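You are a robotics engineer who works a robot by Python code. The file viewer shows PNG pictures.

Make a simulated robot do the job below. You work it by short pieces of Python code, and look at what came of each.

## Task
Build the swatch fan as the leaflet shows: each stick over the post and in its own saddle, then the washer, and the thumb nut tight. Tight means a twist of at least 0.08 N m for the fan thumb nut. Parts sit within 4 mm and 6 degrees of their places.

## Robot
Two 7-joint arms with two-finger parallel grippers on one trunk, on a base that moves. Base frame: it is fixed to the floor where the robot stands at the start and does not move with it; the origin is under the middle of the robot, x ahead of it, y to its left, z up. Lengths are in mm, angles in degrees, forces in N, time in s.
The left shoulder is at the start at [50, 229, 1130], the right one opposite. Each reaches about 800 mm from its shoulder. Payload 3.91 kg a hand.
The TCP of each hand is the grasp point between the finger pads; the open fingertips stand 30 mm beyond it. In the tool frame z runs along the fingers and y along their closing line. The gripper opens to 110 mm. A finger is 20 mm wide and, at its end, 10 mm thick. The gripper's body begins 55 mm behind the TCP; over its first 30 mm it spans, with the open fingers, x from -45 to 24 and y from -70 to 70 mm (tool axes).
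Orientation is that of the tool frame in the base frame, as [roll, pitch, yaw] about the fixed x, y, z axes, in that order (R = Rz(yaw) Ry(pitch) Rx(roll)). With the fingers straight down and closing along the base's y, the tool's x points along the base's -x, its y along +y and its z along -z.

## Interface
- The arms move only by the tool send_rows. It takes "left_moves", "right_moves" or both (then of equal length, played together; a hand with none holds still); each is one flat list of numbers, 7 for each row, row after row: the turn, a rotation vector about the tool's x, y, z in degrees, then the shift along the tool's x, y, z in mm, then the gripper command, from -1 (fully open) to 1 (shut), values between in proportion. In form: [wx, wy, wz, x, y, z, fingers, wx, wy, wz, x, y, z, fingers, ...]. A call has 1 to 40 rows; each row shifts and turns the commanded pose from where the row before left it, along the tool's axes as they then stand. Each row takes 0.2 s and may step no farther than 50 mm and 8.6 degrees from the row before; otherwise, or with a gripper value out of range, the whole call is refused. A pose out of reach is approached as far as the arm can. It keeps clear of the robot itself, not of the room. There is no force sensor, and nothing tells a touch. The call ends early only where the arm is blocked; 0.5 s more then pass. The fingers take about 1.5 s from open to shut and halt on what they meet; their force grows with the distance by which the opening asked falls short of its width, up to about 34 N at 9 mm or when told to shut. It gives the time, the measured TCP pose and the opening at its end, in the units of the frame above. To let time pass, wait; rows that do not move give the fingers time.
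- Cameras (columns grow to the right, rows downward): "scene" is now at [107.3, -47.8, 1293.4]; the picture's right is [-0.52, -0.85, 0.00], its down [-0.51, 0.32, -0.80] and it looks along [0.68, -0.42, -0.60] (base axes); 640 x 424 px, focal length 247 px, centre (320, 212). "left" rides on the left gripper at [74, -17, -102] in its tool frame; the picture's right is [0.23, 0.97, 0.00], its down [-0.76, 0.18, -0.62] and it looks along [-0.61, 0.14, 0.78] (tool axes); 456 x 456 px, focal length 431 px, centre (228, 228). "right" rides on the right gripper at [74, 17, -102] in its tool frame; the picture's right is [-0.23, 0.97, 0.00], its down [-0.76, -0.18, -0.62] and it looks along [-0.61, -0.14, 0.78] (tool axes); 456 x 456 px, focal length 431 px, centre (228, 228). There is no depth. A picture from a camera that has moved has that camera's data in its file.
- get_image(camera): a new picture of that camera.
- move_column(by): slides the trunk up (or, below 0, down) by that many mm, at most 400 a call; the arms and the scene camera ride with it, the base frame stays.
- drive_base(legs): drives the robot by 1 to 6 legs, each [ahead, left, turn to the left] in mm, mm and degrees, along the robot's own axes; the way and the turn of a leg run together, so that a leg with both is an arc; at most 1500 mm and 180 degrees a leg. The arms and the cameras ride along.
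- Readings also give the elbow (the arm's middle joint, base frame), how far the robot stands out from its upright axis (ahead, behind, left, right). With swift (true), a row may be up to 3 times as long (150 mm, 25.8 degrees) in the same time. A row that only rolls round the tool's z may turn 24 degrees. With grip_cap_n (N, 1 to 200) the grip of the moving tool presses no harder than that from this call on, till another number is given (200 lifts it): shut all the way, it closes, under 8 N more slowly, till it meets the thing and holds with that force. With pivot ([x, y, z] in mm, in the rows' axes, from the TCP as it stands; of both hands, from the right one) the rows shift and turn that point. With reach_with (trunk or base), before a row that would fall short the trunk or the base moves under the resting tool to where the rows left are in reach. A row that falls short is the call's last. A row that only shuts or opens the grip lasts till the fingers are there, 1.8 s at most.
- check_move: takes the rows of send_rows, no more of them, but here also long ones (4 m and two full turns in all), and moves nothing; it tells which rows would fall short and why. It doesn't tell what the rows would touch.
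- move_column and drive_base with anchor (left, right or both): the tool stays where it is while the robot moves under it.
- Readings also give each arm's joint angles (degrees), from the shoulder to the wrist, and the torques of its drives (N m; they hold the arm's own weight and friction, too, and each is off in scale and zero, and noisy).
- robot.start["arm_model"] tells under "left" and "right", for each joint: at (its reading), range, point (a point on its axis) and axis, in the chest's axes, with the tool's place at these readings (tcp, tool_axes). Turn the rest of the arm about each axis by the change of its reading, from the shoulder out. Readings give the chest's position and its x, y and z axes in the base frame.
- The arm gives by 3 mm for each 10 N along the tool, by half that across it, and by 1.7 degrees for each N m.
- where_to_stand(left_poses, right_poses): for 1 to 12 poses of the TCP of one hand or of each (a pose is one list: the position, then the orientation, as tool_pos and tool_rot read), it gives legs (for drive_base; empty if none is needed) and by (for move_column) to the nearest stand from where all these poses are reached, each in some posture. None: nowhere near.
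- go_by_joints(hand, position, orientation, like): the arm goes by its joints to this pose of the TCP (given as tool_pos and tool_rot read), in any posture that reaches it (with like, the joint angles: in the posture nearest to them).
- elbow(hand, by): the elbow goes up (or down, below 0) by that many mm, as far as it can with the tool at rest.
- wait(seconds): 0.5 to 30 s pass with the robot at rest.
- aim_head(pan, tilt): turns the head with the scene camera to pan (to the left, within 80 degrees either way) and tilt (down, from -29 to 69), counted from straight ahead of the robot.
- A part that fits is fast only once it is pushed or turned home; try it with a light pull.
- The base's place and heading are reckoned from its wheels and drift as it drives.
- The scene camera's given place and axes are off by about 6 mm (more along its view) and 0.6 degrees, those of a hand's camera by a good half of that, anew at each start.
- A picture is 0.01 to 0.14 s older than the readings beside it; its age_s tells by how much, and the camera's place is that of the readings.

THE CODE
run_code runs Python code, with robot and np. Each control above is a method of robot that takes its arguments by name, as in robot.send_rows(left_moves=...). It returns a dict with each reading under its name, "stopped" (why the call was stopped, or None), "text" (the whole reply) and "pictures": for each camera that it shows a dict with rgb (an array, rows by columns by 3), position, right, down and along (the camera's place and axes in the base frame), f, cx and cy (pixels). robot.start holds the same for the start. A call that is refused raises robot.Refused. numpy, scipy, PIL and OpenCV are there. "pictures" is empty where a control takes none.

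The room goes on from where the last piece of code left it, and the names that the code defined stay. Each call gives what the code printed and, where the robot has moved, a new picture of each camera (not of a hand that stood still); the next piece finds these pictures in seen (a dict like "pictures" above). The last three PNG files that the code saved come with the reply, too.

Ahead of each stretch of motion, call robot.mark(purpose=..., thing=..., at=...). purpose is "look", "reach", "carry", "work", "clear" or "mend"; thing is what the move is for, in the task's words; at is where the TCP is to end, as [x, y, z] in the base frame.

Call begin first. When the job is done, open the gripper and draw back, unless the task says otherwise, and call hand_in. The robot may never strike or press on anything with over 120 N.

Request:
begin()

```text
The code runs in /workdir/runs/start0.
clock: 0.0
left_tool_pos: [350.4, -25.0, 1085.3]
left_tool_rot: [180.0, 0.0, 179.9]
left_width: 110.2
left_joint angles: [102.5, 10.6, -76.0, 100.7, -74.5, 103.4, -86.5]
left_joint torques: [12.5, -1.15, 3.79, -2.3, -0.04, 0.02, -0.08]
left_elbow: [349.4, 267.2, 1198.9]
right_tool_pos: [280.0, -340.6, 1124.2]
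right_tool_rot: [179.9, 0.0, -180.0]
right_width: 109.8
right_joint angles: [0.0, 103.5, 33.5, 125.5, -58.3, 107.6, -135.4]
right_joint torques: [4.68, 8.81, 4.22, -2.95, -0.04, -0.01, -0.04]
right_elbow: [66.6, -529.3, 1211.9]
trunk travel left (down, up): [-350.0, 153.0]
robot x, y, heading: [2.5, -1.4, 0.3]
stands out: [413.0, 295.0, 321.0, 597.0]
chest position: [1.1, -0.2, 1130.6]
chest axes: [[1.0, 0.0, 0.0], [0.0, 1.0, 0.0], [0.0, 0.0, 1.0]]
head pan, tilt: [-31.5, 37.1]
at 0 s; pictures: scene, right, left
```

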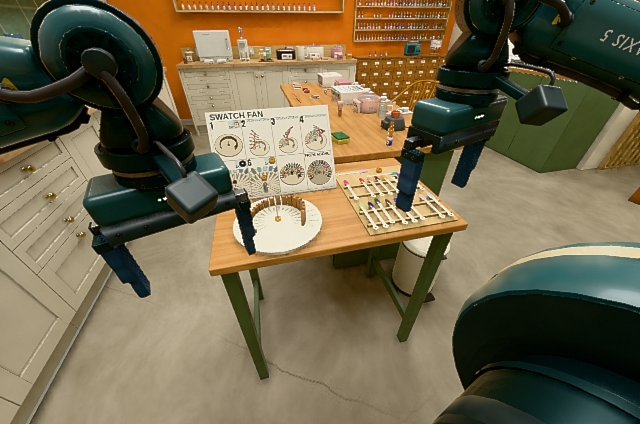

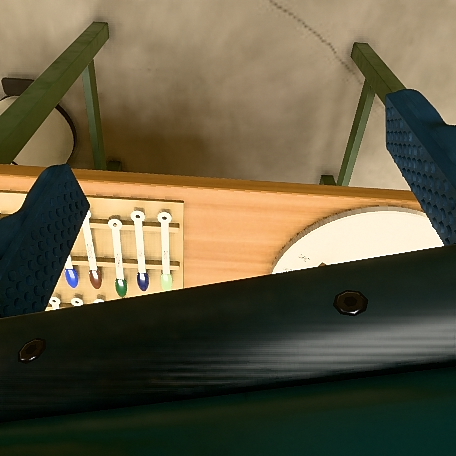

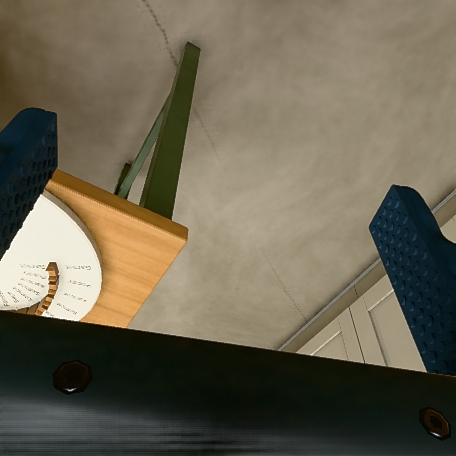

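```python
from PIL import Image
import json
s=robot.start
print(s.keys())
for k,v in s['pictures'].items():
    print(k,{kk:(vv if kk!='rgb' else vv.shape) for kk,vv in v.items()})
print(s['arm_model'])
im=Image.fromarray(s['pictures']['scene']['rgb'])
im.crop((190,90,480,290)).resize((1450,1000),Image.LANCZOS).save('a.png')
im.crop((195,100,345,205)).resize((1500,1050),Image.BICUBIC).save('b.png')
```

```text
dict_keys(['stopped', 'text', 'clock', 'left_tool_pos', 'left_tool_rot', 'left_width', 'left_joint angles', 'left_joint torques', 'left_elbow', 'right_tool_pos', 'right_tool_rot', 'right_width', 'right_joint angles', 'right_joint torques', 'right_elbow', 'trunk travel left (down, up)', 'robot x, y, heading', 'stands out', 'chest position', 'chest axes', 'head pan, tilt', 'pictures', 'arm_model'])
scene {'position': array([ 107.3,  -47.8, 1293.4]), 'right': array([-0.5232, -0.8522,  0.    ]), 'down': array([-0.5139,  0.3155, -0.7977]), 'along': array([ 0.6798, -0.4174, -0.603 ]), 'f': 246.6, 'cx': 320.0, 'cy': 212.0, 'age_s': 0.025, 'rgb': (424, 640, 3)}
right {'position': array([ 207.3, -325.1, 1223.9]), 'right': array([0.228 , 0.9736, 0.0012]), 'down': array([ 0.762 , -0.1792,  0.6223]), 'along': array([ 0.606 , -0.1409, -0.7828]), 'f': 430.6, 'cx': 228.0, 'cy': 228.0, 'age_s': 0.044, 'rgb': (456, 456, 3)}
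left {'position': array([ 277.2,  -40.4, 1188.4]), 'right': array([-0.2276,  0.9738,  0.0016]), 'down': array([0.7615, 0.1769, 0.6237]), 'along': array([ 0.607 ,  0.1431, -0.7817]), 'f': 430.6, 'cx': 228.0, 'cy': 228.0, 'age_s': 0.048, 'rgb': (456, 456, 3)}
{'left': {'at': [102.45, 10.59, -75.97, 100.73, -74.53, 103.35, -86.52], 'range': [[-66.0, 170.0], [-23.0, 147.0], [-147.0, 147.0], [2.0, 144.0], [-164.0, 164.0], [-115.0, 115.0], [-172.0, 172.0]], 'point': [[50.0, 164.6, 0.0], [50.0, 229.0, 0.0], [139.3, 246.1, 19.7], [350.0, 266.9, 71.2], [363.6, 173.7, 98.6], [351.6, -24.4, 145.7], [351.6, -24.4, 90.7]], 'axis': [[0.0, -1.0, 0.0], [-0.2156, 0.0, 0.9765], [-0.9598, -0.1837, -0.212], [0.2527, -0.2383, -0.9377], [0.059, 0.9712, -0.2309], [0.9982, -0.0607, -0.0001], [0.0001, 0.0, 1.0]], 'slides': [False, False, False, False, False, False, False], 'tcp': [351.6, -24.4, -44.3], 'tool_axes': [[-1.0, 0.0, 0.0001], [0.0, 1.0, 0.0], [-0.0001, 0.0, -1.0]]}, 'right': {'at': [-0.02, 103.48, 33.53, 125.45, -58.29, 107.59, -135.43], 'range': [[-66.0, 170.0], [-23.0, 147.0], [-147.0, 147.0], [2.0, 144.0], [-164.0, 164.0], [-115.0, 115.0], [-172.0, 172.0]], 'point': [[50.0, -164.6, 0.0], [50.0, -229.0, 0.0], [50.0, -319.4, 21.7], [66.7, -527.9, 83.0], [141.6, -478.0, 122.0], [280.1, -341.6, 183.6], [280.1, -341.6, 128.6]], 'axis': [[0.0, -1.0, 0.0], [-1.0, 0.0, 0.0004], [0.0001, -0.9725, 0.233], [-0.552, 0.1943, 0.8109], [0.6792, 0.6689, 0.3021], [-0.7017, 0.7125, -0.0001], [0.0001, -0.0001, -1.0]], 'slides': [False, False, False, False, False, False, False], 'tcp': [280.1, -341.6, -6.4], 'tool_axes': [[-1.0, 0.0001, -0.0001], [0.0001, 1.0, -0.0001], [0.0001, -0.0001, -1.0]]}}
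at 0 s; pictures: a.png, b.png
```

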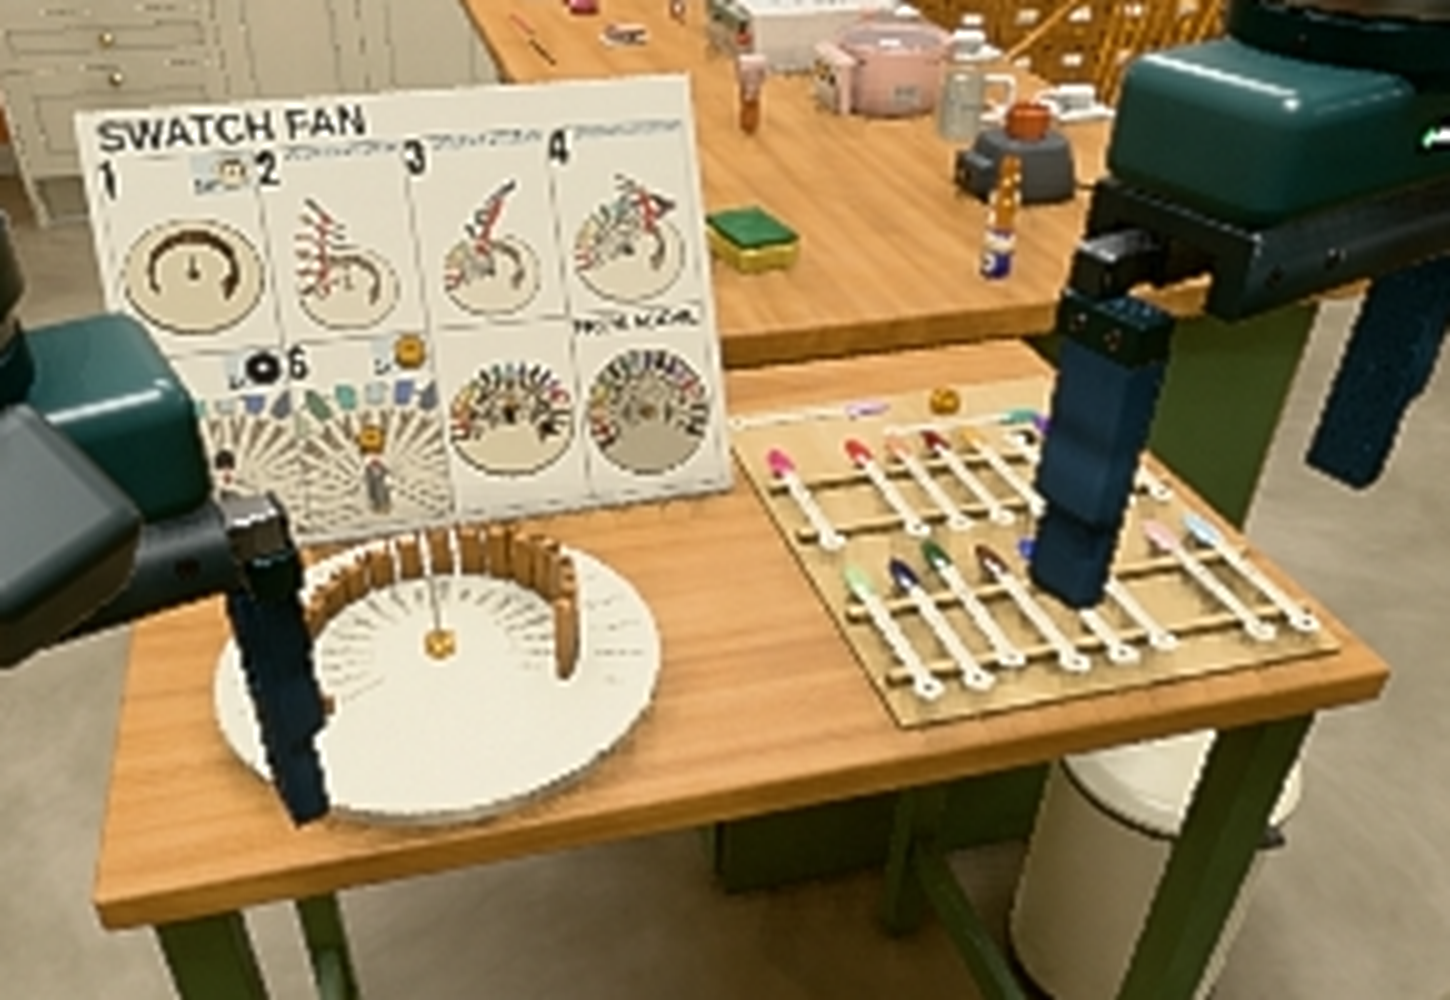

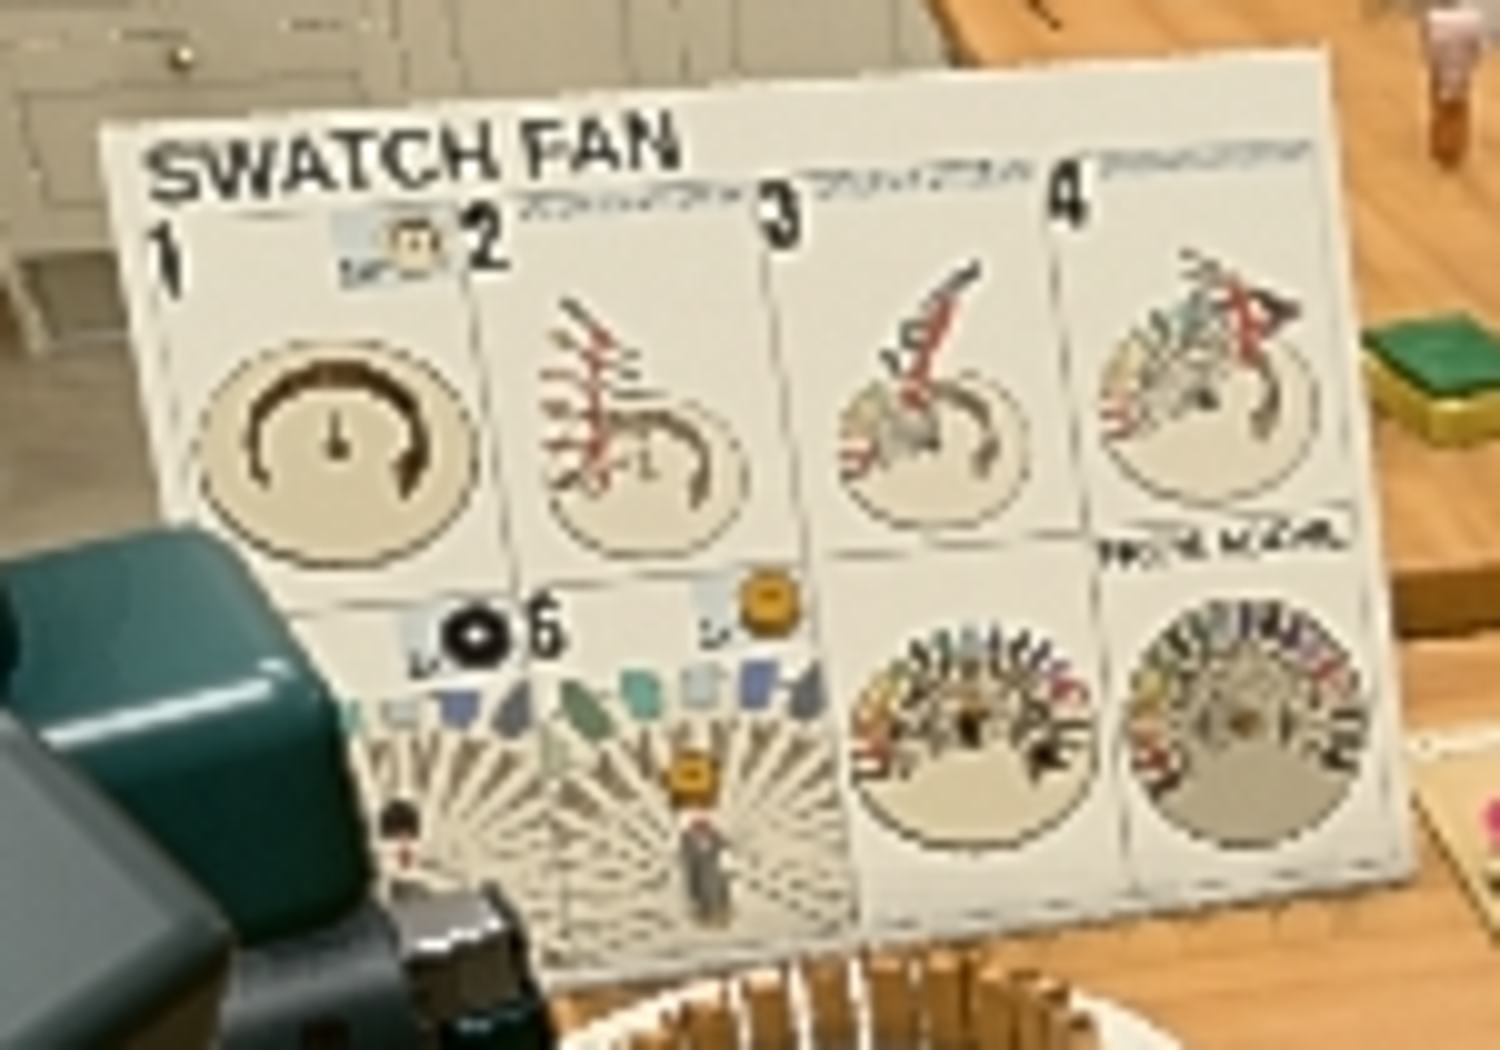

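```python
import cv2
from scipy.spatial.transform import Rotation as Rot
np.set_printoptions(precision=2,suppress=True,linewidth=160)
def ray(p,u,v):
    d=p['along']+p['right']*(u-p['cx'])/p['f']+p['down']*(v-p['cy'])/p['f']
    return np.array(p['position'],float),d/np.linalg.norm(d)
def onz(p,u,v,z):
    o,d=ray(p,u,v); return o+d*(z-o[2])/d[2]
def proj(p,X):
    X=np.asarray(X,float); d=X-p['position']
    z=d@p['along']
    return np.stack([p['cx']+p['f']*(d@p['right'])/z,p['cy']+p['f']*(d@p['down'])/z],-1)
def tri(obs):
    A=np.zeros((3,3));b=np.zeros(3)
    for p,u,v in obs:
        o,d=ray(p,u,v);M=np.eye(3)-np.outer(d,d);A+=M;b+=M@o
    X=np.linalg.solve(A,b)
    return X,[np.round(proj(p,X)-[u,v],1) for p,u,v in obs]
P=s['pictures']
print(tri([(P['scene'],375.4,227),(P['right'],165,217)]))
print(tri([(P['scene'],209.5,270),(P['left'],188,230)]))
print(tri([(P['scene'],370.5,235),(P['right'],184,203)]))
def zoom(p,box,k,name):
    im=Image.fromarray(p['rgb'] if isinstance(p,dict) else p).crop(box)
    im.resize((im.width*k,im.height*k),Image.BICUBIC).save(name)
zoom(P['right'],(0,150,456,330),3,'a.png')
zoom(P['left'],(0,150,220,350),5,'b.png')
zoom(P['scene'],(330,160,470,245),10,'c.png')
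```

```text
(array([ 476.78, -459.91,  837.55]), [array([0.4, 0.5]), array([0.6, 1.3])])
(array([539.34, -22.47, 863.95]), [array([-2.1,  0.5]), array([-4.3, -1.6])])
(array([ 470.37, -437.31,  824.24]), [array([0.1, 0.1]), array([0.1, 0.2])])
at 0 s; pictures: a.png, b.png, c.png
```

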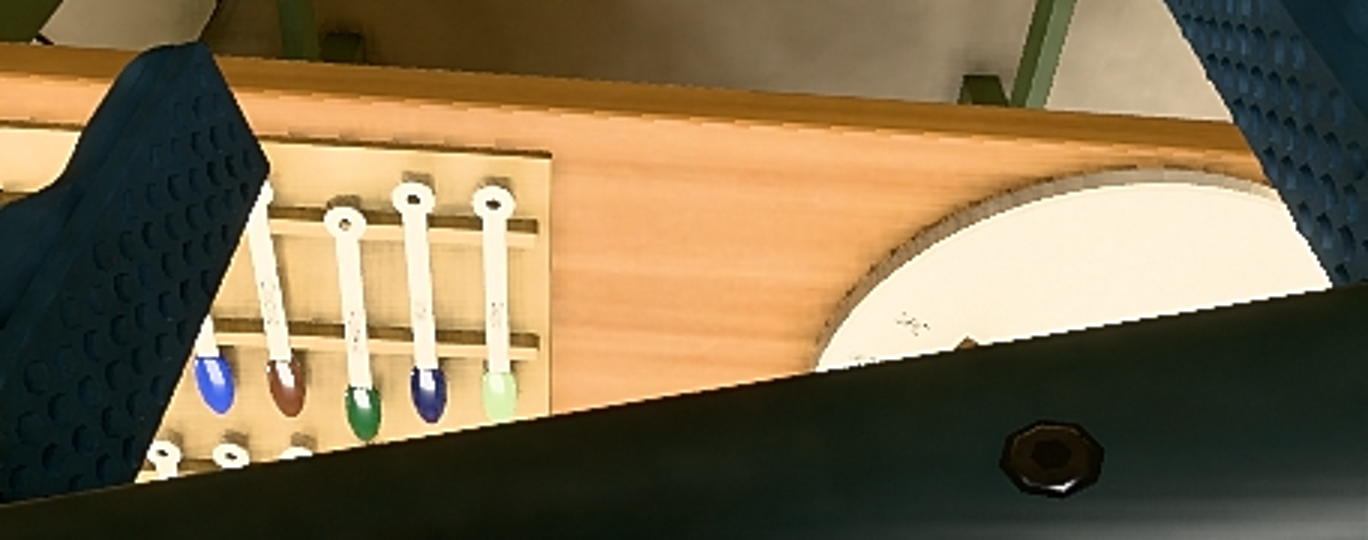

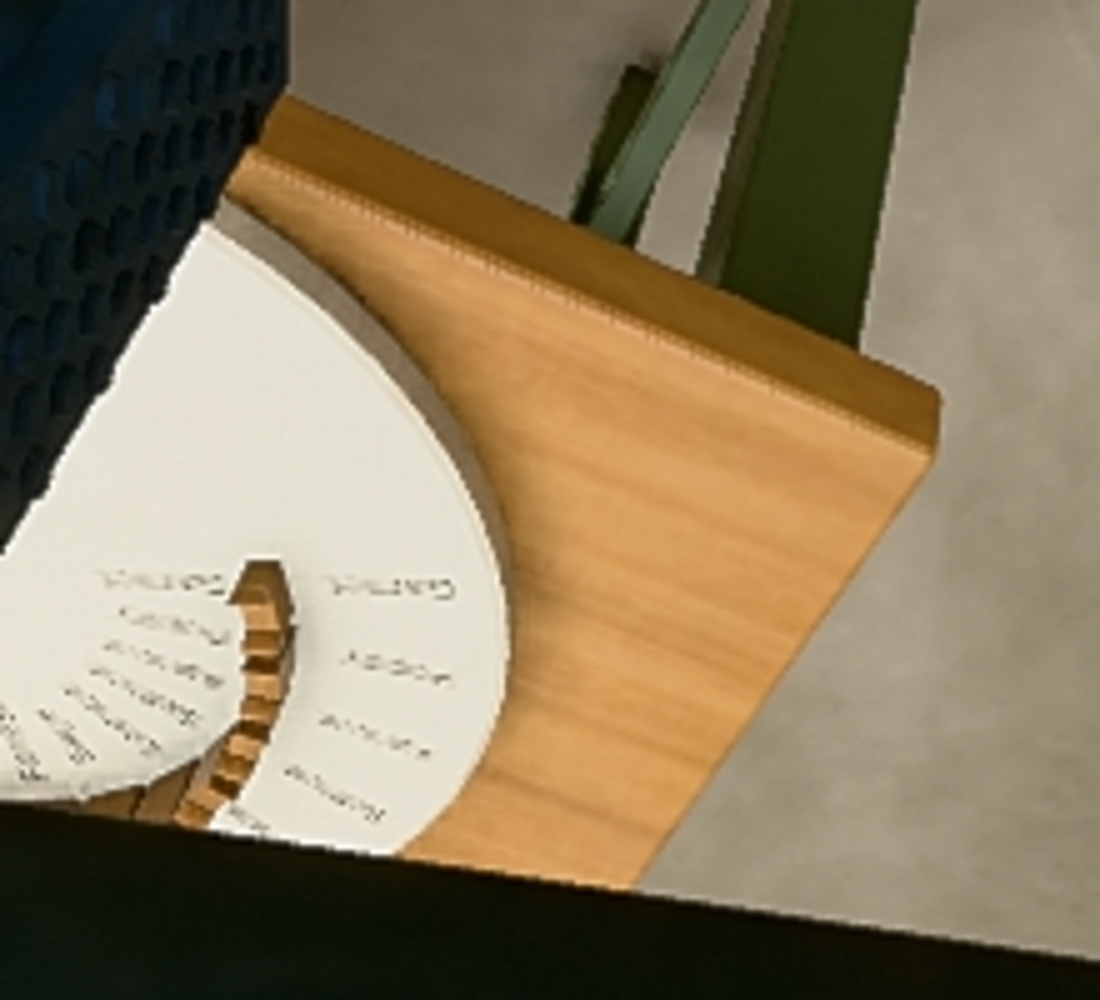

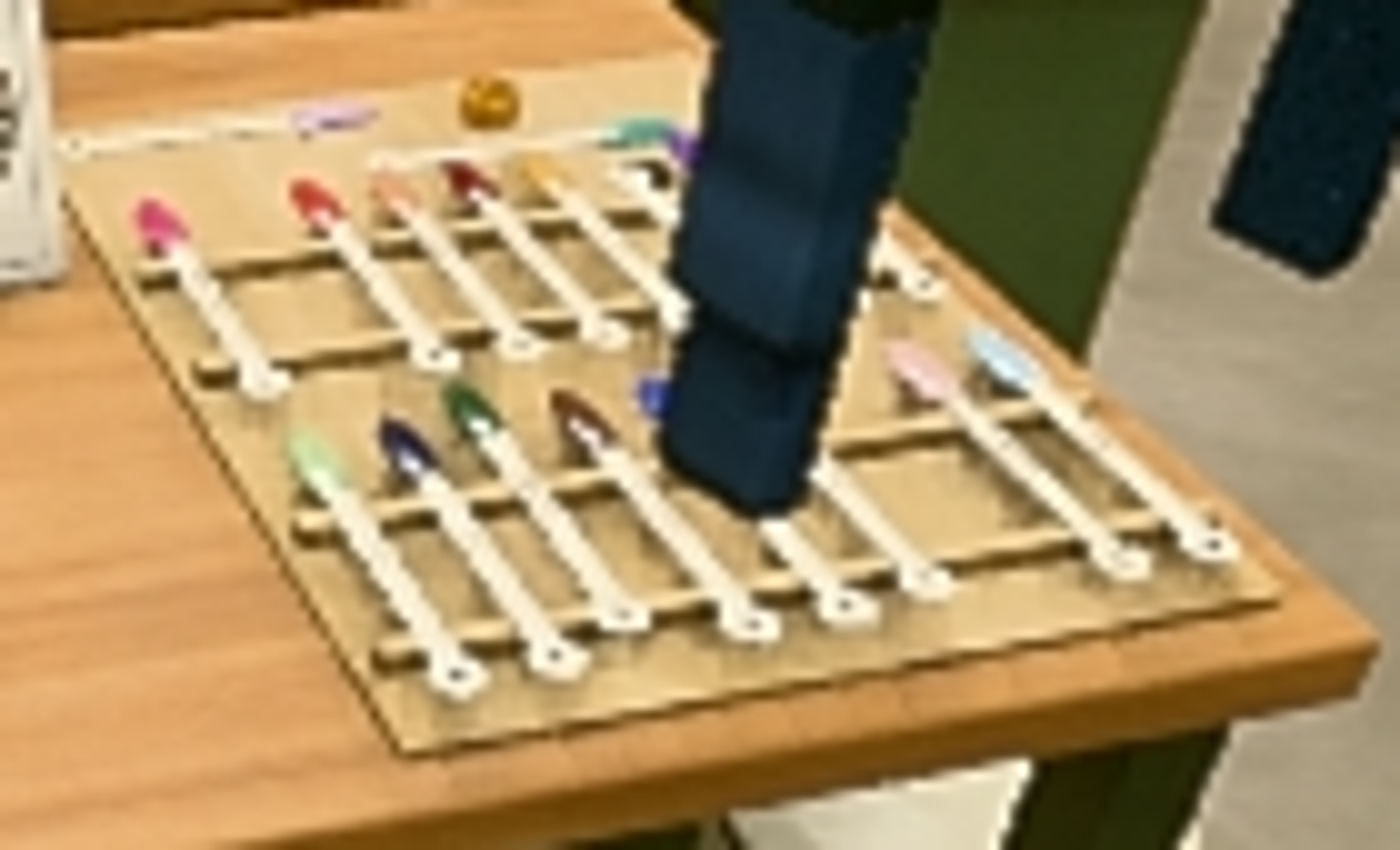

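```python
from PIL import ImageDraw
def ortho(p,z,xr,yr,k,name=None,grid=50):
    # picture: up = +x, left = +y
    xs=np.arange(xr[1],xr[0],-1/k); ys=np.arange(yr[1],yr[0],-1/k)
    Y,X=np.meshgrid(ys,xs)
    uv=proj(p,np.stack([X,Y,np.full_like(X,z)],-1)).astype(np.float32)
    out=cv2.remap(p['rgb'],uv[...,0],uv[...,1],cv2.INTER_CUBIC)
    im=Image.fromarray(out)
    if grid:
        d=ImageDraw.Draw(im)
        for x in np.arange(np.ceil(xr[0]/grid)*grid,xr[1],grid):
            d.line([(0,(xr[1]-x)*k),(12,(xr[1]-x)*k)],fill=(255,0,0)); d.text((14,(xr[1]-x)*k-5),str(int(x)),fill=(255,0,0))
            for y in np.arange(np.ceil(yr[0]/grid)*grid,yr[1],grid):
                cx,cy=(yr[1]-y)*k,(xr[1]-x)*k
                d.line([(cx-3,cy),(cx+3,cy)],fill=(255,0,0));d.line([(cx,cy-3),(cx,cy+3)],fill=(255,0,0))
        for y in np.arange(np.ceil(yr[0]/grid)*grid,yr[1],grid):
            d.text(((yr[1]-y)*k-10,2),str(int(y)),fill=(255,0,0))
    if name: im.save(name)
    return im
ortho(P['scene'],825,(300,1100),(-900,100),1.4,'a.png')
print(robot.start['text'])
```

```text
clock: 0.0
left_tool_pos: [350.4, -25.0, 1085.3]
left_tool_rot: [180.0, 0.0, 179.9]
left_width: 110.2
left_joint angles: [102.5, 10.6, -76.0, 100.7, -74.5, 103.4, -86.5]
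left_joint torques: [12.5, -1.15, 3.79, -2.3, -0.04, 0.02, -0.08]
left_elbow: [349.4, 267.2, 1198.9]
right_tool_pos: [280.0, -340.6, 1124.2]
right_tool_rot: [179.9, 0.0, -180.0]
right_width: 109.8
right_joint angles: [0.0, 103.5, 33.5, 125.5, -58.3, 107.6, -135.4]
right_joint torques: [4.68, 8.81, 4.22, -2.95, -0.04, -0.01, -0.04]
right_elbow: [66.6, -529.3, 1211.9]
trunk travel left (down, up): [-350.0, 153.0]
robot x, y, heading: [2.5, -1.4, 0.3]
stands out: [413.0, 295.0, 321.0, 597.0]
chest position: [1.1, -0.2, 1130.6]
chest axes: [[1.0, 0.0, 0.0], [0.0, 1.0, 0.0], [0.0, 0.0, 1.0]]
head pan, tilt: [-31.5, 37.1]
at 0 s; pictures: a.png
```

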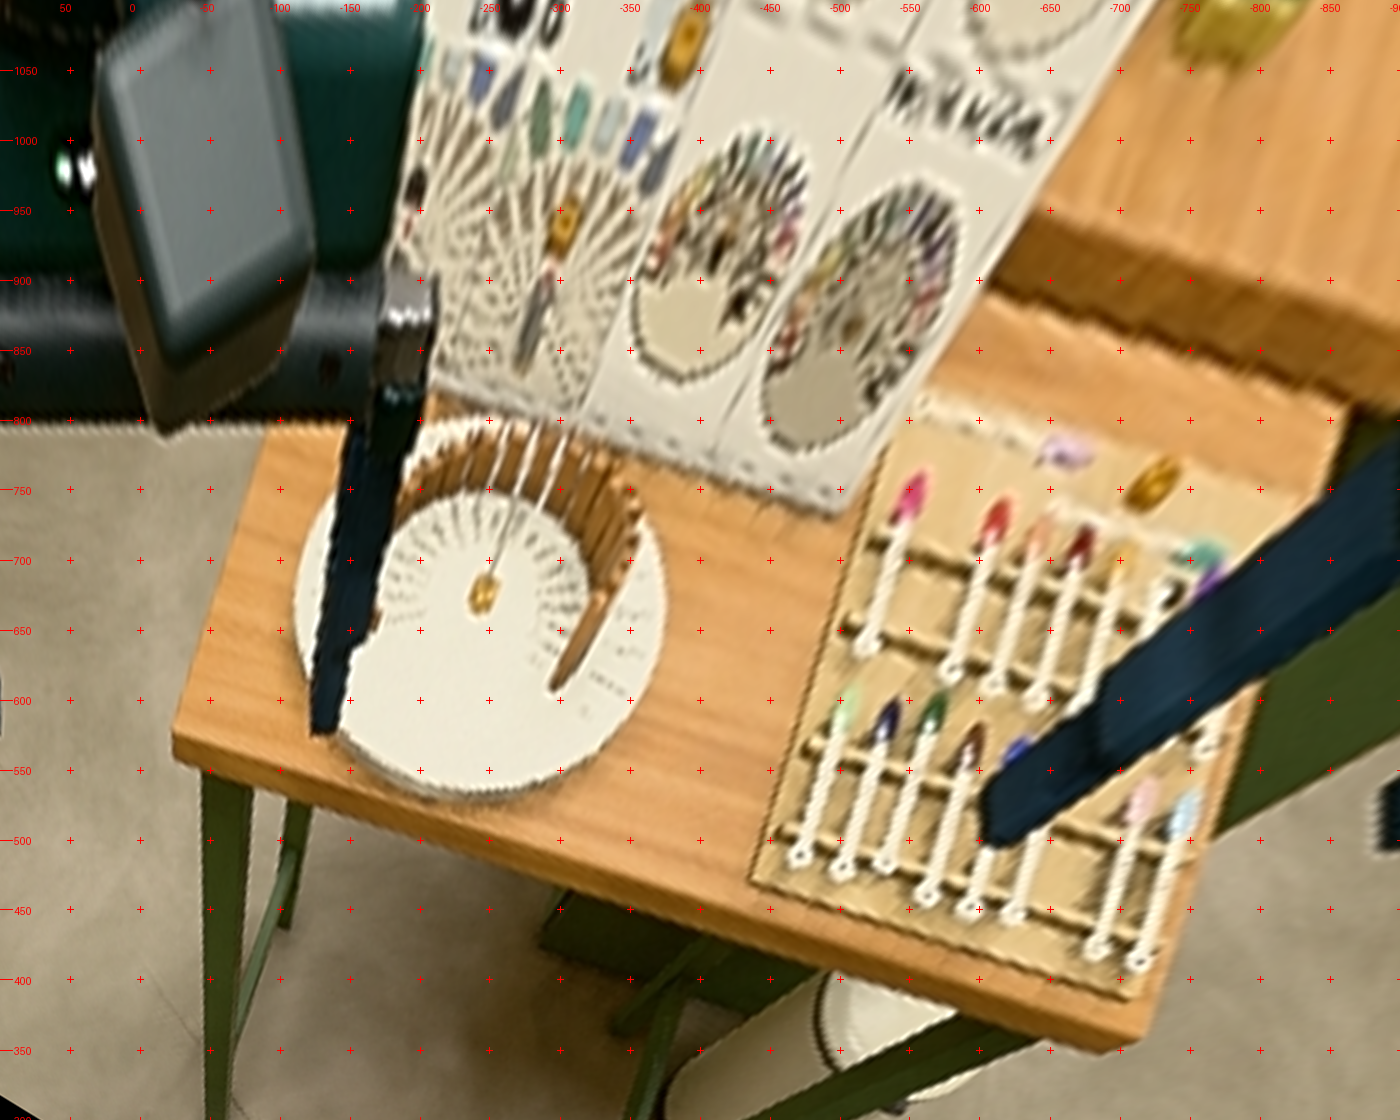

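```python
robot.mark(purpose="look",thing="floor and table legs before driving up",at=s['right_tool_pos'])
r=robot.aim_head(pan=-18,tilt=62)
print(r['text'])
p=r['pictures'].get('scene') or robot.get_image(camera='scene')['pictures']['scene']
ortho(p,0,(-300,1100),(-900,500),0.8,'a.png',grid=100)
```

```text
clock: 1.3
left_tool_pos: [350.4, -25.0, 1085.3]
left_tool_rot: [180.0, 0.0, 179.9]
left_width: 110.2
left_joint angles: [102.5, 10.6, -76.0, 100.7, -74.5, 103.4, -86.5]
left_joint torques: [12.49, -1.02, 3.78, -2.25, -0.02, 0.01, -0.07]
left_elbow: [349.4, 267.2, 1198.9]
right_tool_pos: [280.0, -340.6, 1124.2]
right_tool_rot: [179.9, 0.0, -180.0]
right_width: 109.8
right_joint angles: [0.0, 103.5, 33.5, 125.5, -58.3, 107.6, -135.4]
right_joint torques: [4.79, 9.11, 4.36, -2.77, -0.01, -0.03, -0.05]
right_elbow: [66.6, -529.3, 1211.9]
trunk travel left (down, up): [-350.0, 153.0]
robot x, y, heading: [2.5, -1.4, 0.3]
stands out: [413.0, 295.0, 321.0, 597.0]
chest position: [1.1, -0.2, 1130.6]
chest axes: [[1.0, 0.0, 0.0], [0.0, 1.0, 0.0], [0.0, 0.0, 1.0]]
head pan, tilt: [-18.0, 62.1]
at 1 s; pictures: scene, a.png
```

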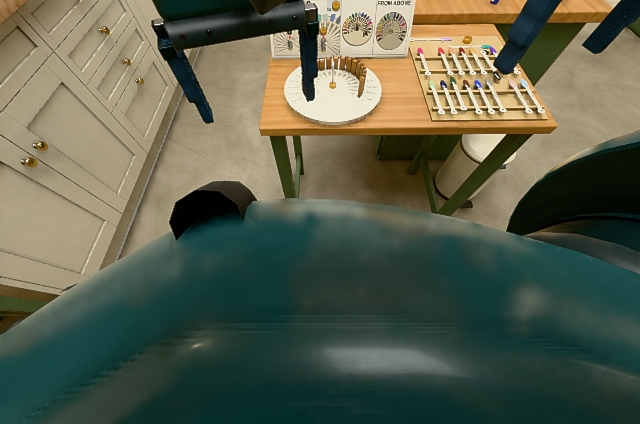

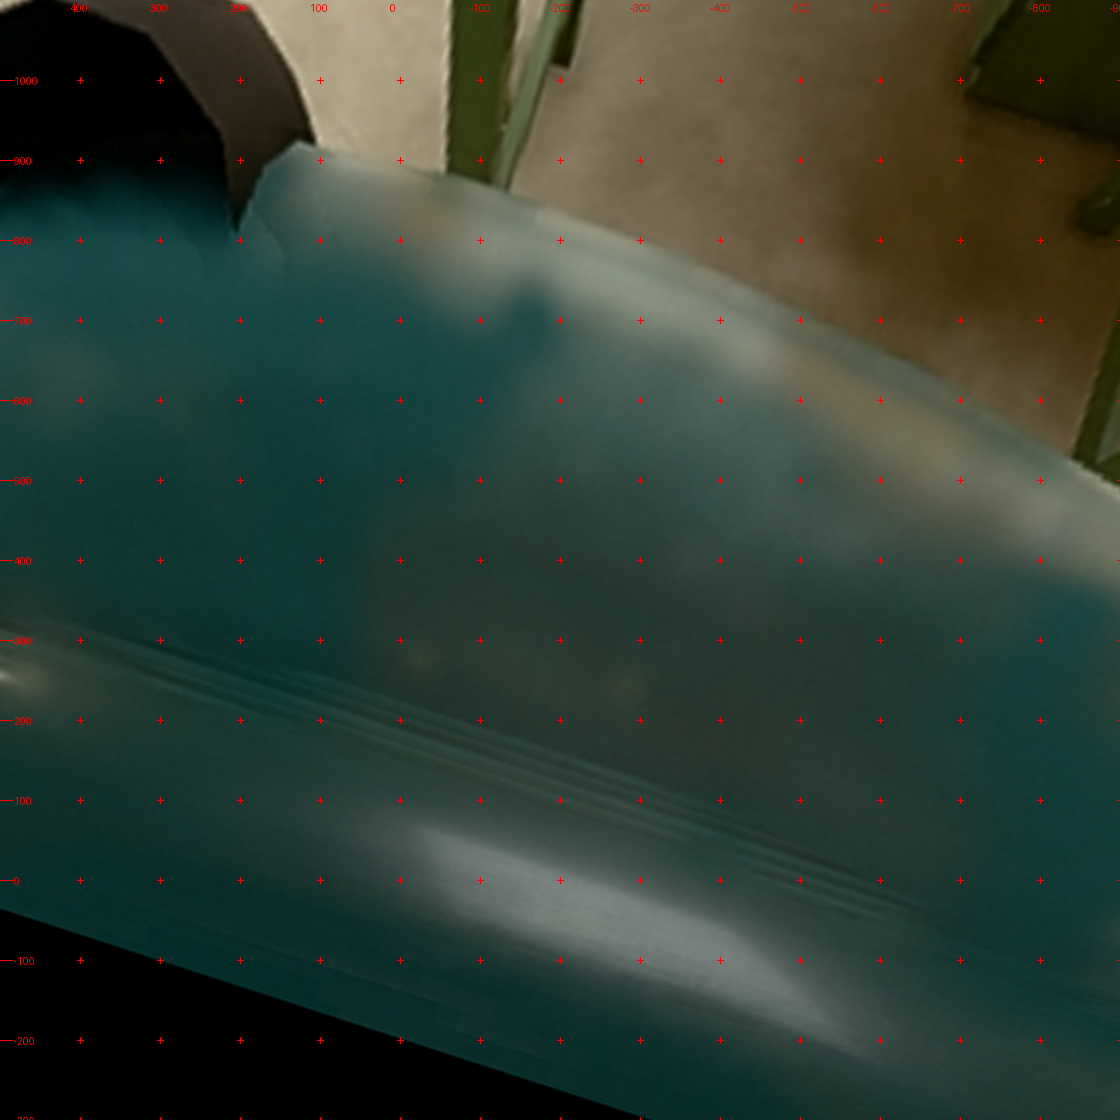

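```python
P1=p
print('feet',onz(P['scene'],265,378,0),onz(P['scene'],402,341,0))
print('feet r',onz(P['right'],360,43,0),onz(P['right'],100,23,0),onz(P['left'],192,43,0))
for nm,(u,v) in dict(FL=(260,129),FR=(557,127),BR=(491,24),nut=(467,40),post=(332.5,86)).items(): print(nm,onz(P1,u,v,823))
zoom(P1,(250,0,570,140),5,'a.png')
ortho(P1,828,(330,900),(-880,0),1.7,'b.png')
AM=s['arm_model']
def fk(hand,q):
    m=AM[hand];R=np.eye(3);t=np.zeros(3);pts=[];axs=[]
    for i in range(7):
        a=np.array(m['axis'][i]);a/=np.linalg.norm(a);pt=np.array(m['point'][i])
        pts.append(R@pt+t);axs.append(R@a)
        Ri=Rot.from_rotvec(a*np.radians(q[i]-m['at'][i])).as_matrix()
        t=t+R@(pt-Ri@pt);R=R@Ri
    return R@np.array(m['tcp'])+t,R@np.array(m['tool_axes']).T,np.array(pts),np.array(axs)
print(fk('right',AM['right']['at'])[:2])
print(fk('right',[0,0,0,2,0,0,0]))
```

```text
feet [618.5  -64.76   0.  ] [ 407.74 -726.94    0.  ]
feet r [613.61 -51.65   0.  ] [ 406.24 -716.28    0.  ] [615.52 -56.61   0.  ]
FL [575.15 -23.84 823.  ]
FR [ 357.45 -715.97  823.  ]
BR [ 814.65 -858.38  823.  ]
nut [ 756.09 -726.35  823.  ]
post [ 674.   -245.44  823.  ]
(array([ 280.1, -341.6,   -6.4]), array([[-1.,  0.,  0.],
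       [ 0.,  1., -0.],
       [-0., -0., -1.]]))
(array([  67.09, -228.95, -800.36]), array([[-1.  , -0.  ,  0.03],
       [-0.  ,  1.  ,  0.  ],
       [-0.03,  0.  , -1.  ]]), array([[  50.  , -164.6 ,    0.  ],
       [  50.  , -229.  ,    0.  ],
       [  49.99, -229.03,  -92.97],
       [  69.97, -229.  , -310.01],
       [  53.37, -228.97, -406.69],
       [  60.49, -228.97, -610.48],
       [  62.4 , -228.97, -665.44]]), array([[ 0.  , -1.  ,  0.  ],
       [-1.  ,  0.  ,  0.  ],
       [-0.  ,  0.  , -1.  ],
       [ 0.  , -1.  , -0.  ],
       [ 0.03,  0.  , -1.  ],
       [-0.  , -1.  ,  0.  ],
       [ 0.03,  0.  , -1.  ]]))
at 1 s; pictures: a.png, b.png
```

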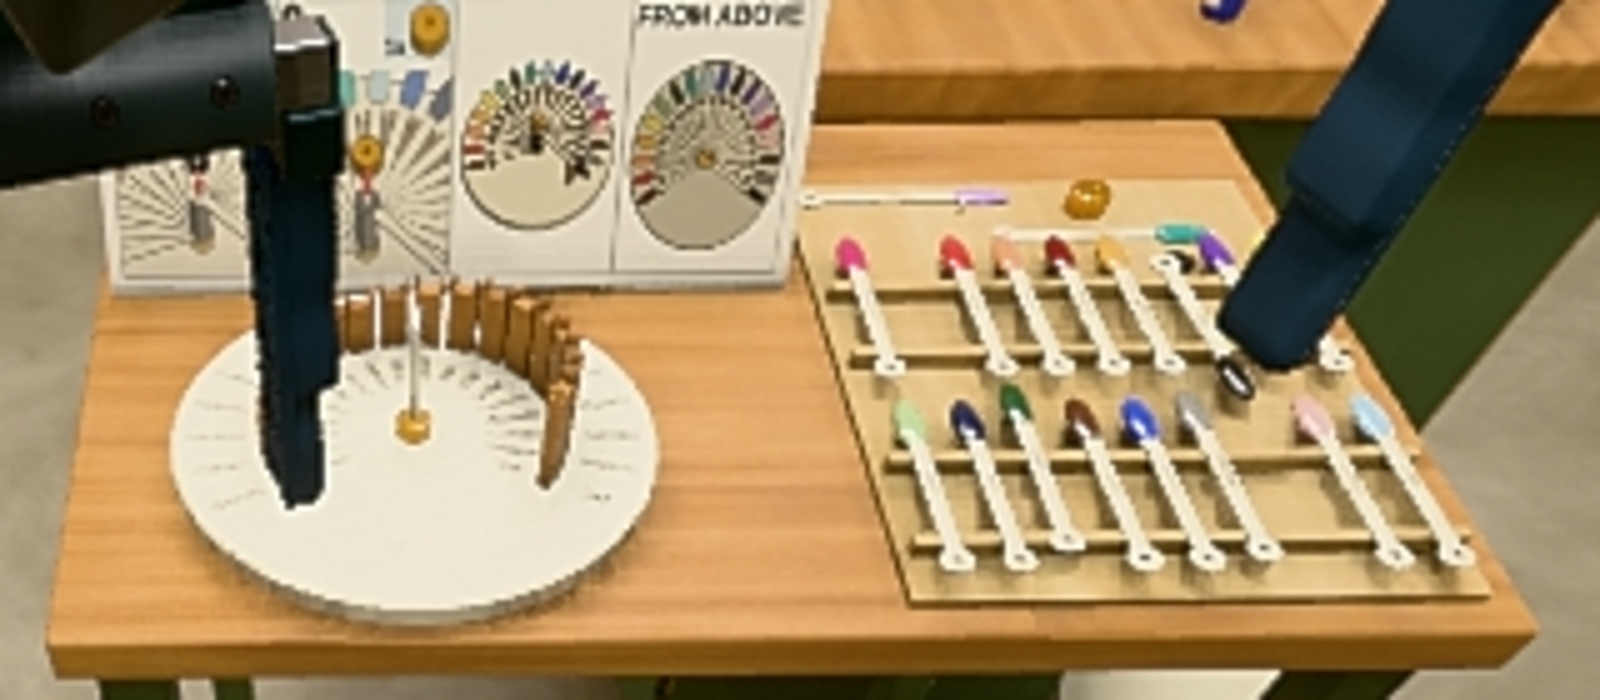

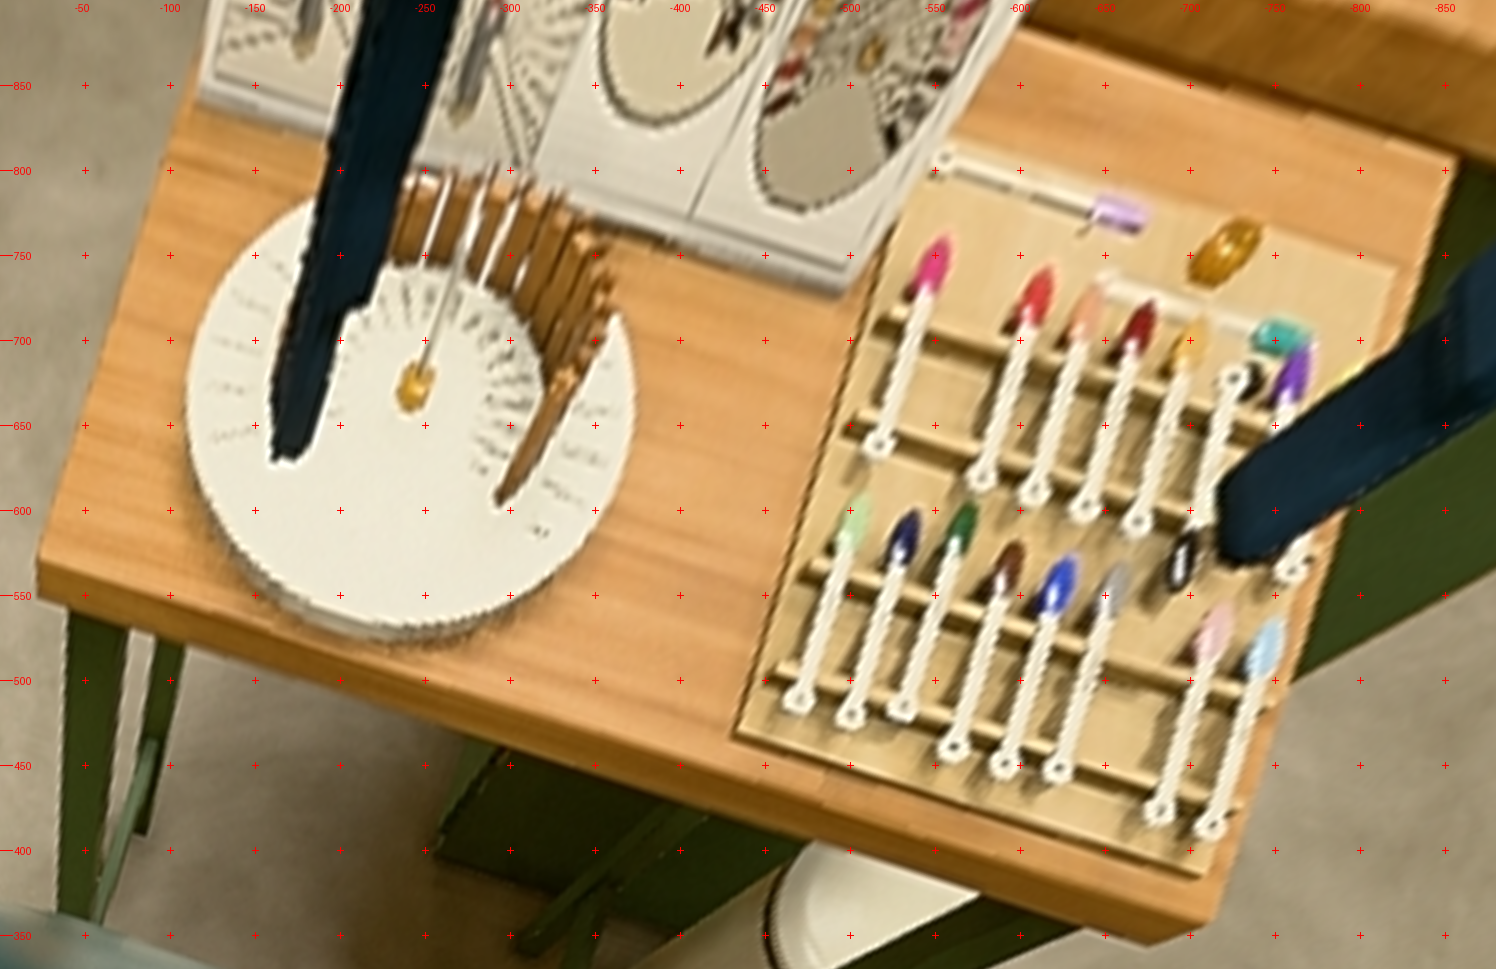

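```python
from scipy.optimize import least_squares
def Rdown(th):  # th: direction of the stick (eye -> tip) = -tool x
    return Rot.from_euler('xyz',[180,0,180+th],degrees=True).as_matrix()
def ik(hand,pos,R,q0,w=0.02):
    rg=np.array(AM[hand]['range']);mid=rg.mean(1);half=(rg[:,1]-rg[:,0])/2
    def f(q):
        t,Rr,_,_=fk(hand,q)
        return np.r_[t-pos,200*Rot.from_matrix(Rr@R.T).as_rotvec(),w*20*((q-mid)/half)**3]
    r=least_squares(f,np.clip(q0,rg[:,0]+1,rg[:,1]-1),bounds=(rg[:,0],rg[:,1]),max_nfev=60)
    return r.x,np.linalg.norm(r.fun[:6])
post=np.array([662,-240.])
T={}
for a in (92,40,-18,-70,-128):
    T['fan%d'%a]=(np.r_[post+42*np.array([np.cos(np.radians(a)),np.sin(np.radians(a))]),885],a)
    T['fanup%d'%a]=(np.r_[post+42*np.array([np.cos(np.radians(a)),np.sin(np.radians(a))]),960],a)
T.update(mint=([528,-483,862],-18),sky=([455,-725,862],-18),skyup=([455,-725,960],-18),pink=([680,-530,862],-18),lemon=([605,-772,862],-18),black=([635,-712,862],-198),lilac=([790,-610,856],-108),teal=([718,-692,856],-108),nut=([748,-718,860],-18),nutup=([748,-718,960],-18))
def ev(c,hd,zc):
    Rb=Rot.from_euler('z',hd,degrees=True).as_matrix()
    print('stand',c,hd,zc)
    for k,(pp,a) in T.items():
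        pl=Rb.T@(np.array(pp)-[c[0],c[1],zc])
        q,e=ik('right',pl,Rb.T@Rdown(a),np.array([30,70,30,80,122,-90,np.clip(30-a,-150,150)]))
        print('  %-9s'%k,np.round(q).astype(int),round(e,1),np.round(fk('right',q)[2][3]).astype(int))
ev((255,-165),0,1170)
```

```text
stand (255, -165) 0 1170
  fan92     [ 79  21 -95 101  78 -84 -11] 0.0 [ 340 -324  -58]
  fanup92   [ 94  22 -98 104  92 -83 -10] 0.0 [ 345 -325   18]
  fan40     [ 78  22 -92  96  78 -84  34] 0.0 [ 338 -329  -62]
  fanup40   [ 95  23 -99  98  93 -82  35] 0.0 [ 343 -330   20]
  fan-18    [ 75  29 -88  98  77 -86  87] 0.0 [ 322 -361  -71]
  fanup-18  [ 94  29 -99 100  92 -83  89] 0.0 [ 330 -362   18]
  fan-70    [ 79  35 -93 106  78 -83 142] 0.0 [ 310 -391  -54]
  fanup-70  [ 92  36 -96 108  90 -85 143] 0.0 [ 313 -394    7]
  fan-128   [  26   20  -35  115   37 -115  172] 36.3 [ 193 -322 -259]
  fanup-128 [  36   25  -35  118   52 -115  172] 70.0 [ 230 -352 -221]
  mint      [ -4  77 -19 136  64 -84  67] 0.0 [  63 -530  -77]
  sky       [-45  47  52 110  62 -98   3] 0.0 [ -83 -465 -152]
  skyup     [ -50   53   68  114   74 -109    7] 0.0 [ -77 -489 -114]
  pink      [ 32  60 -37 102  65 -94  46] 0.0 [ 152 -491 -132]
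  lemon     [ -4  81  -7  79  84 -77   8] 0.0 [  66 -535  -50]
  black     [  15   36   26   86   26 -115  172] 2.5 [ 132 -419 -232]
  lilac     [ 54  48 -48  61  64 -90 112] 0.0 [ 235 -450 -116]
  teal      [ 44  63 -43  69  71 -87 106] 0.0 [ 165 -500  -99]
  nut       [ 51  56 -42  54  65 -89   7] 0.0 [ 202 -479 -104]
  nutup     [  63   61  -46   60   69 -100   10] 0.0 [ 202 -493  -63]
at 1 s; pictures: none, as the robot has not moved
```

```python
for a in (-102,-115):
    T['fanup%d'%a]=(np.r_[post+42*np.array([np.cos(np.radians(a)),np.sin(np.radians(a))]),950],a)
for k in ['fan40','fanup40','fan-70','fanup-70','fanup92','skyup']: T.pop(k)
ev((275,-130),0,1230)
ev((290,-110),0,1230)
ev((290,-140),5,1200)
```

```text
stand (275, -130) 0 1230
  fan92     [ 70  28 -95 105  69 -81 -12] 0.0 [ 316 -355 -100]
  fan-18    [ 59  34 -79 100  64 -88  83] 0.0 [ 283 -386 -134]
  fanup-18  [ 83  36 -96 106  82 -82  89] 0.0 [ 310 -396  -33]
  fan-128   [  18   22  -34  116   31 -115  172] 4.6 [ 155 -333 -273]
  fanup-128 [  23   27  -31  123   43 -115  172] 41.0 [ 176 -363 -251]
  mint      [-30  66   0 129  54 -81  54] 0.0 [   4 -512 -121]
  sky       [-40  42  48  99  55 -92  -8] 0.0 [ -82 -447 -178]
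  pink      [ 15  55 -21  97  56 -91  36] 0.0 [ 115 -479 -173]
  lemon     [ -2  74  -9  67  79 -74  -2] 0.0 [  67 -526  -91]
  black     [  18   27   39   77    8 -108  155] 0.0 [ 149 -381 -252]
  lilac     [ 48  48 -47  55  63 -82 106] 0.0 [ 220 -452 -135]
  teal      [ 34  60 -35  61  67 -81  98] 0.0 [ 156 -492 -128]
  nut       [ 46  53 -39  42  64 -81  -2] 0.0 [ 202 -470 -124]
  nutup     [ 53  61 -41  55  68 -92   3] 0.0 [ 187 -495  -84]
  fanup-102 [  55   42  -67  118   66 -100  171] 0.0 [ 254 -421 -134]
  fanup-115 [  34   32  -43  120   52 -115  172] 9.2 [ 213 -381 -217]
stand (290, -110) 0 1230
  fan92     [ 64  32 -90 110  65 -85 -13] 0.0 [ 296 -377 -119]
  fan-18    [ 58  38 -79 105  64 -87  83] 0.0 [ 269 -406 -131]
  fanup-18  [ 74  41 -86 111  76 -88  87] 0.0 [ 288 -417  -67]
  fan-128   [  15   25  -32  120   33 -115  172] 3.1 [ 139 -352 -271]
  fanup-128 [  20   31  -28  127   45 -115  172] 39.0 [ 158 -382 -248]
  mint      [-41  64  12 130  54 -80  49] 0.0 [ -22 -509 -114]
  sky       [-41  42  51  95  56 -92 -13] 0.0 [ -84 -447 -176]
  pink      [ 10  59 -19  98  59 -89  35] 0.0 [  98 -491 -160]
  lemon     [ -5  74  -6  64  80 -73  -6] 0.0 [  62 -527  -88]
  black     [  19   28   43   75    6 -108  150] 0.0 [ 150 -385 -249]
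  lilac     [ 45  51 -44  56  63 -82 104] 0.0 [ 206 -461 -135]
  teal      [ 34  64 -39  60  72 -78  96] 0.0 [ 147 -501 -114]
  nut       [ 46  55 -40  41  66 -80  -5] 0.0 [ 194 -477 -119]
  nutup     [ 52  64 -41  54  69 -92   1] 0.0 [ 177 -501  -81]
  fanup-102 [ 56  47 -69 122  68 -97 171] 0.0 [ 240 -444 -120]
  fanup-115 [  31   36  -40  124   53 -115  172] 7.6 [ 196 -399 -215]
stand (290, -140) 5 1200
  fan92     [ 56  32 -76 114  62 -96 -10] 0.0 [ 279 -377 -149]
  fan-18    [ 64  41 -82 110  69 -87  91] 0.0 [ 272 -419 -105]
  fanup-18  [ 72  42 -79 115  78 -95  93] 0.0 [ 282 -424  -70]
  fan-128   [  10   25  -26  126   32 -115  172] 26.7 [ 117 -351 -278]
  fanup-128 [  15   31  -21  133   46 -115  172] 63.4 [ 138 -383 -255]
  mint      [-46  52  23 138  52 -91  49] 0.0 [ -70 -479 -140]
  sky       [-48  34  61 105  57 -97 -10] 0.0 [-127 -418 -171]
  pink      [  1  70 -15 108  67 -84  45] 0.0 [  72 -518 -111]
  lemon     [-31  63  34  78  68 -86  -3] 0.0 [  -2 -511 -119]
  black     [   3   35   42   88   25 -112  165] 0.0 [  76 -417 -246]
  lilac     [ 36  60 -36  71  67 -86 113] 0.0 [ 159 -493 -123]
  teal      [ 14  73 -22  75  76 -79 104] 0.0 [  92 -523  -90]
  nut       [ 31  69 -33  61  74 -81   7] 0.0 [ 128 -514  -97]
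  nutup     [ 47  78 -45  68  81 -89  10] 0.0 [ 118 -529  -44]
  fanup-102 [  40   40  -46  126   63 -115  172] 2.2 [ 219 -417 -181]
  fanup-115 [  28   37  -34  128   56 -115  172] 32.5 [ 183 -408 -216]
at 1 s; pictures: none, as the robot has not moved
```

```python
robot.mark(purpose="reach",thing="stand at the table with the swatch fan parts",at=[530,-480,1184])
r=robot.move_column(by=60)
print(r['stopped'])
r=robot.drive_base(legs=[[247,-140,0]])
print(r['text'])
```

```text
None
clock: 4.9
left_tool_pos: [594.9, -160.9, 1145.1]
left_tool_rot: [180.0, 0.0, 180.0]
left_width: 110.2
left_joint angles: [102.6, 10.6, -76.0, 100.7, -74.4, 103.3, -86.5]
left_joint torques: [12.33, -0.88, 3.93, -2.57, 0.02, 0.03, -0.13]
left_elbow: [592.4, 129.6, 1260.5]
right_tool_pos: [524.9, -478.9, 1182.1]
right_tool_rot: [179.9, 0.0, -179.9]
right_width: 109.8
right_joint angles: [0.3, 103.7, 33.3, 125.4, -58.1, 107.5, -135.5]
right_joint torques: [4.63, 8.55, 4.42, -3.01, -0.02, 0.0, -0.08]
right_elbow: [311.8, -666.4, 1273.5]
trunk travel left (down, up): [-409.0, 94.0]
robot x, y, heading: [244.8, -138.3, 0.1]
stands out: [414.0, 295.0, 320.0, 597.0]
chest position: [244.8, -137.1, 1189.4]
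chest axes: [[1.0, 0.0018, -0.0004], [-0.0018, 1.0, 0.0004], [0.0004, -0.0004, 1.0]]
head pan, tilt: [-18.0, 62.1]
at 5 s; pictures: scene, right, left
```

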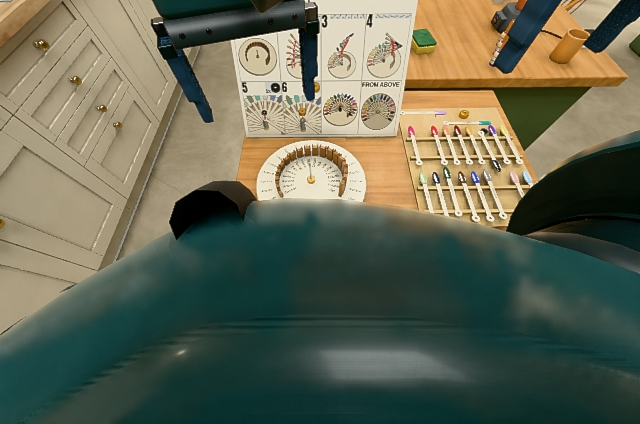

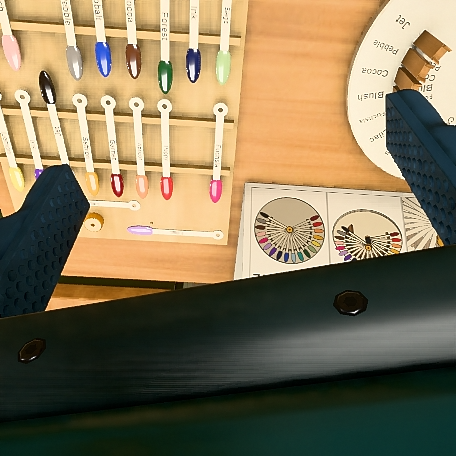

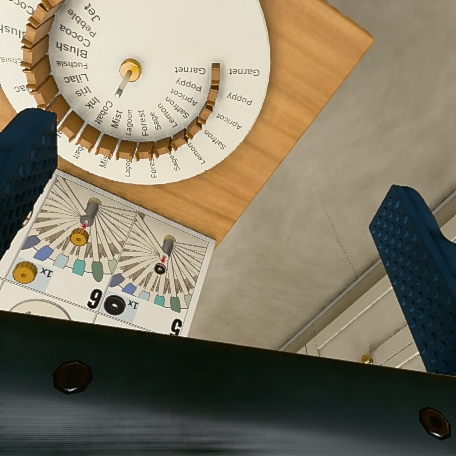

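```python
S1=dict(seen)
def zr(p,box,k,name,rot=180):
    im=Image.fromarray(p['rgb']).crop(box)
    im.resize((im.width*k,im.height*k),Image.BICUBIC).rotate(rot,expand=True).save(name)
zr(S1['left'],(0,0,290,340),4,'a.png')
zr(S1['right'],(0,0,260,260),5,'b.png')
zr(S1['scene'],(225,0,425,205),6,'c.png',0)
```

```text
at 5 s; pictures: a.png, b.png, c.png
```

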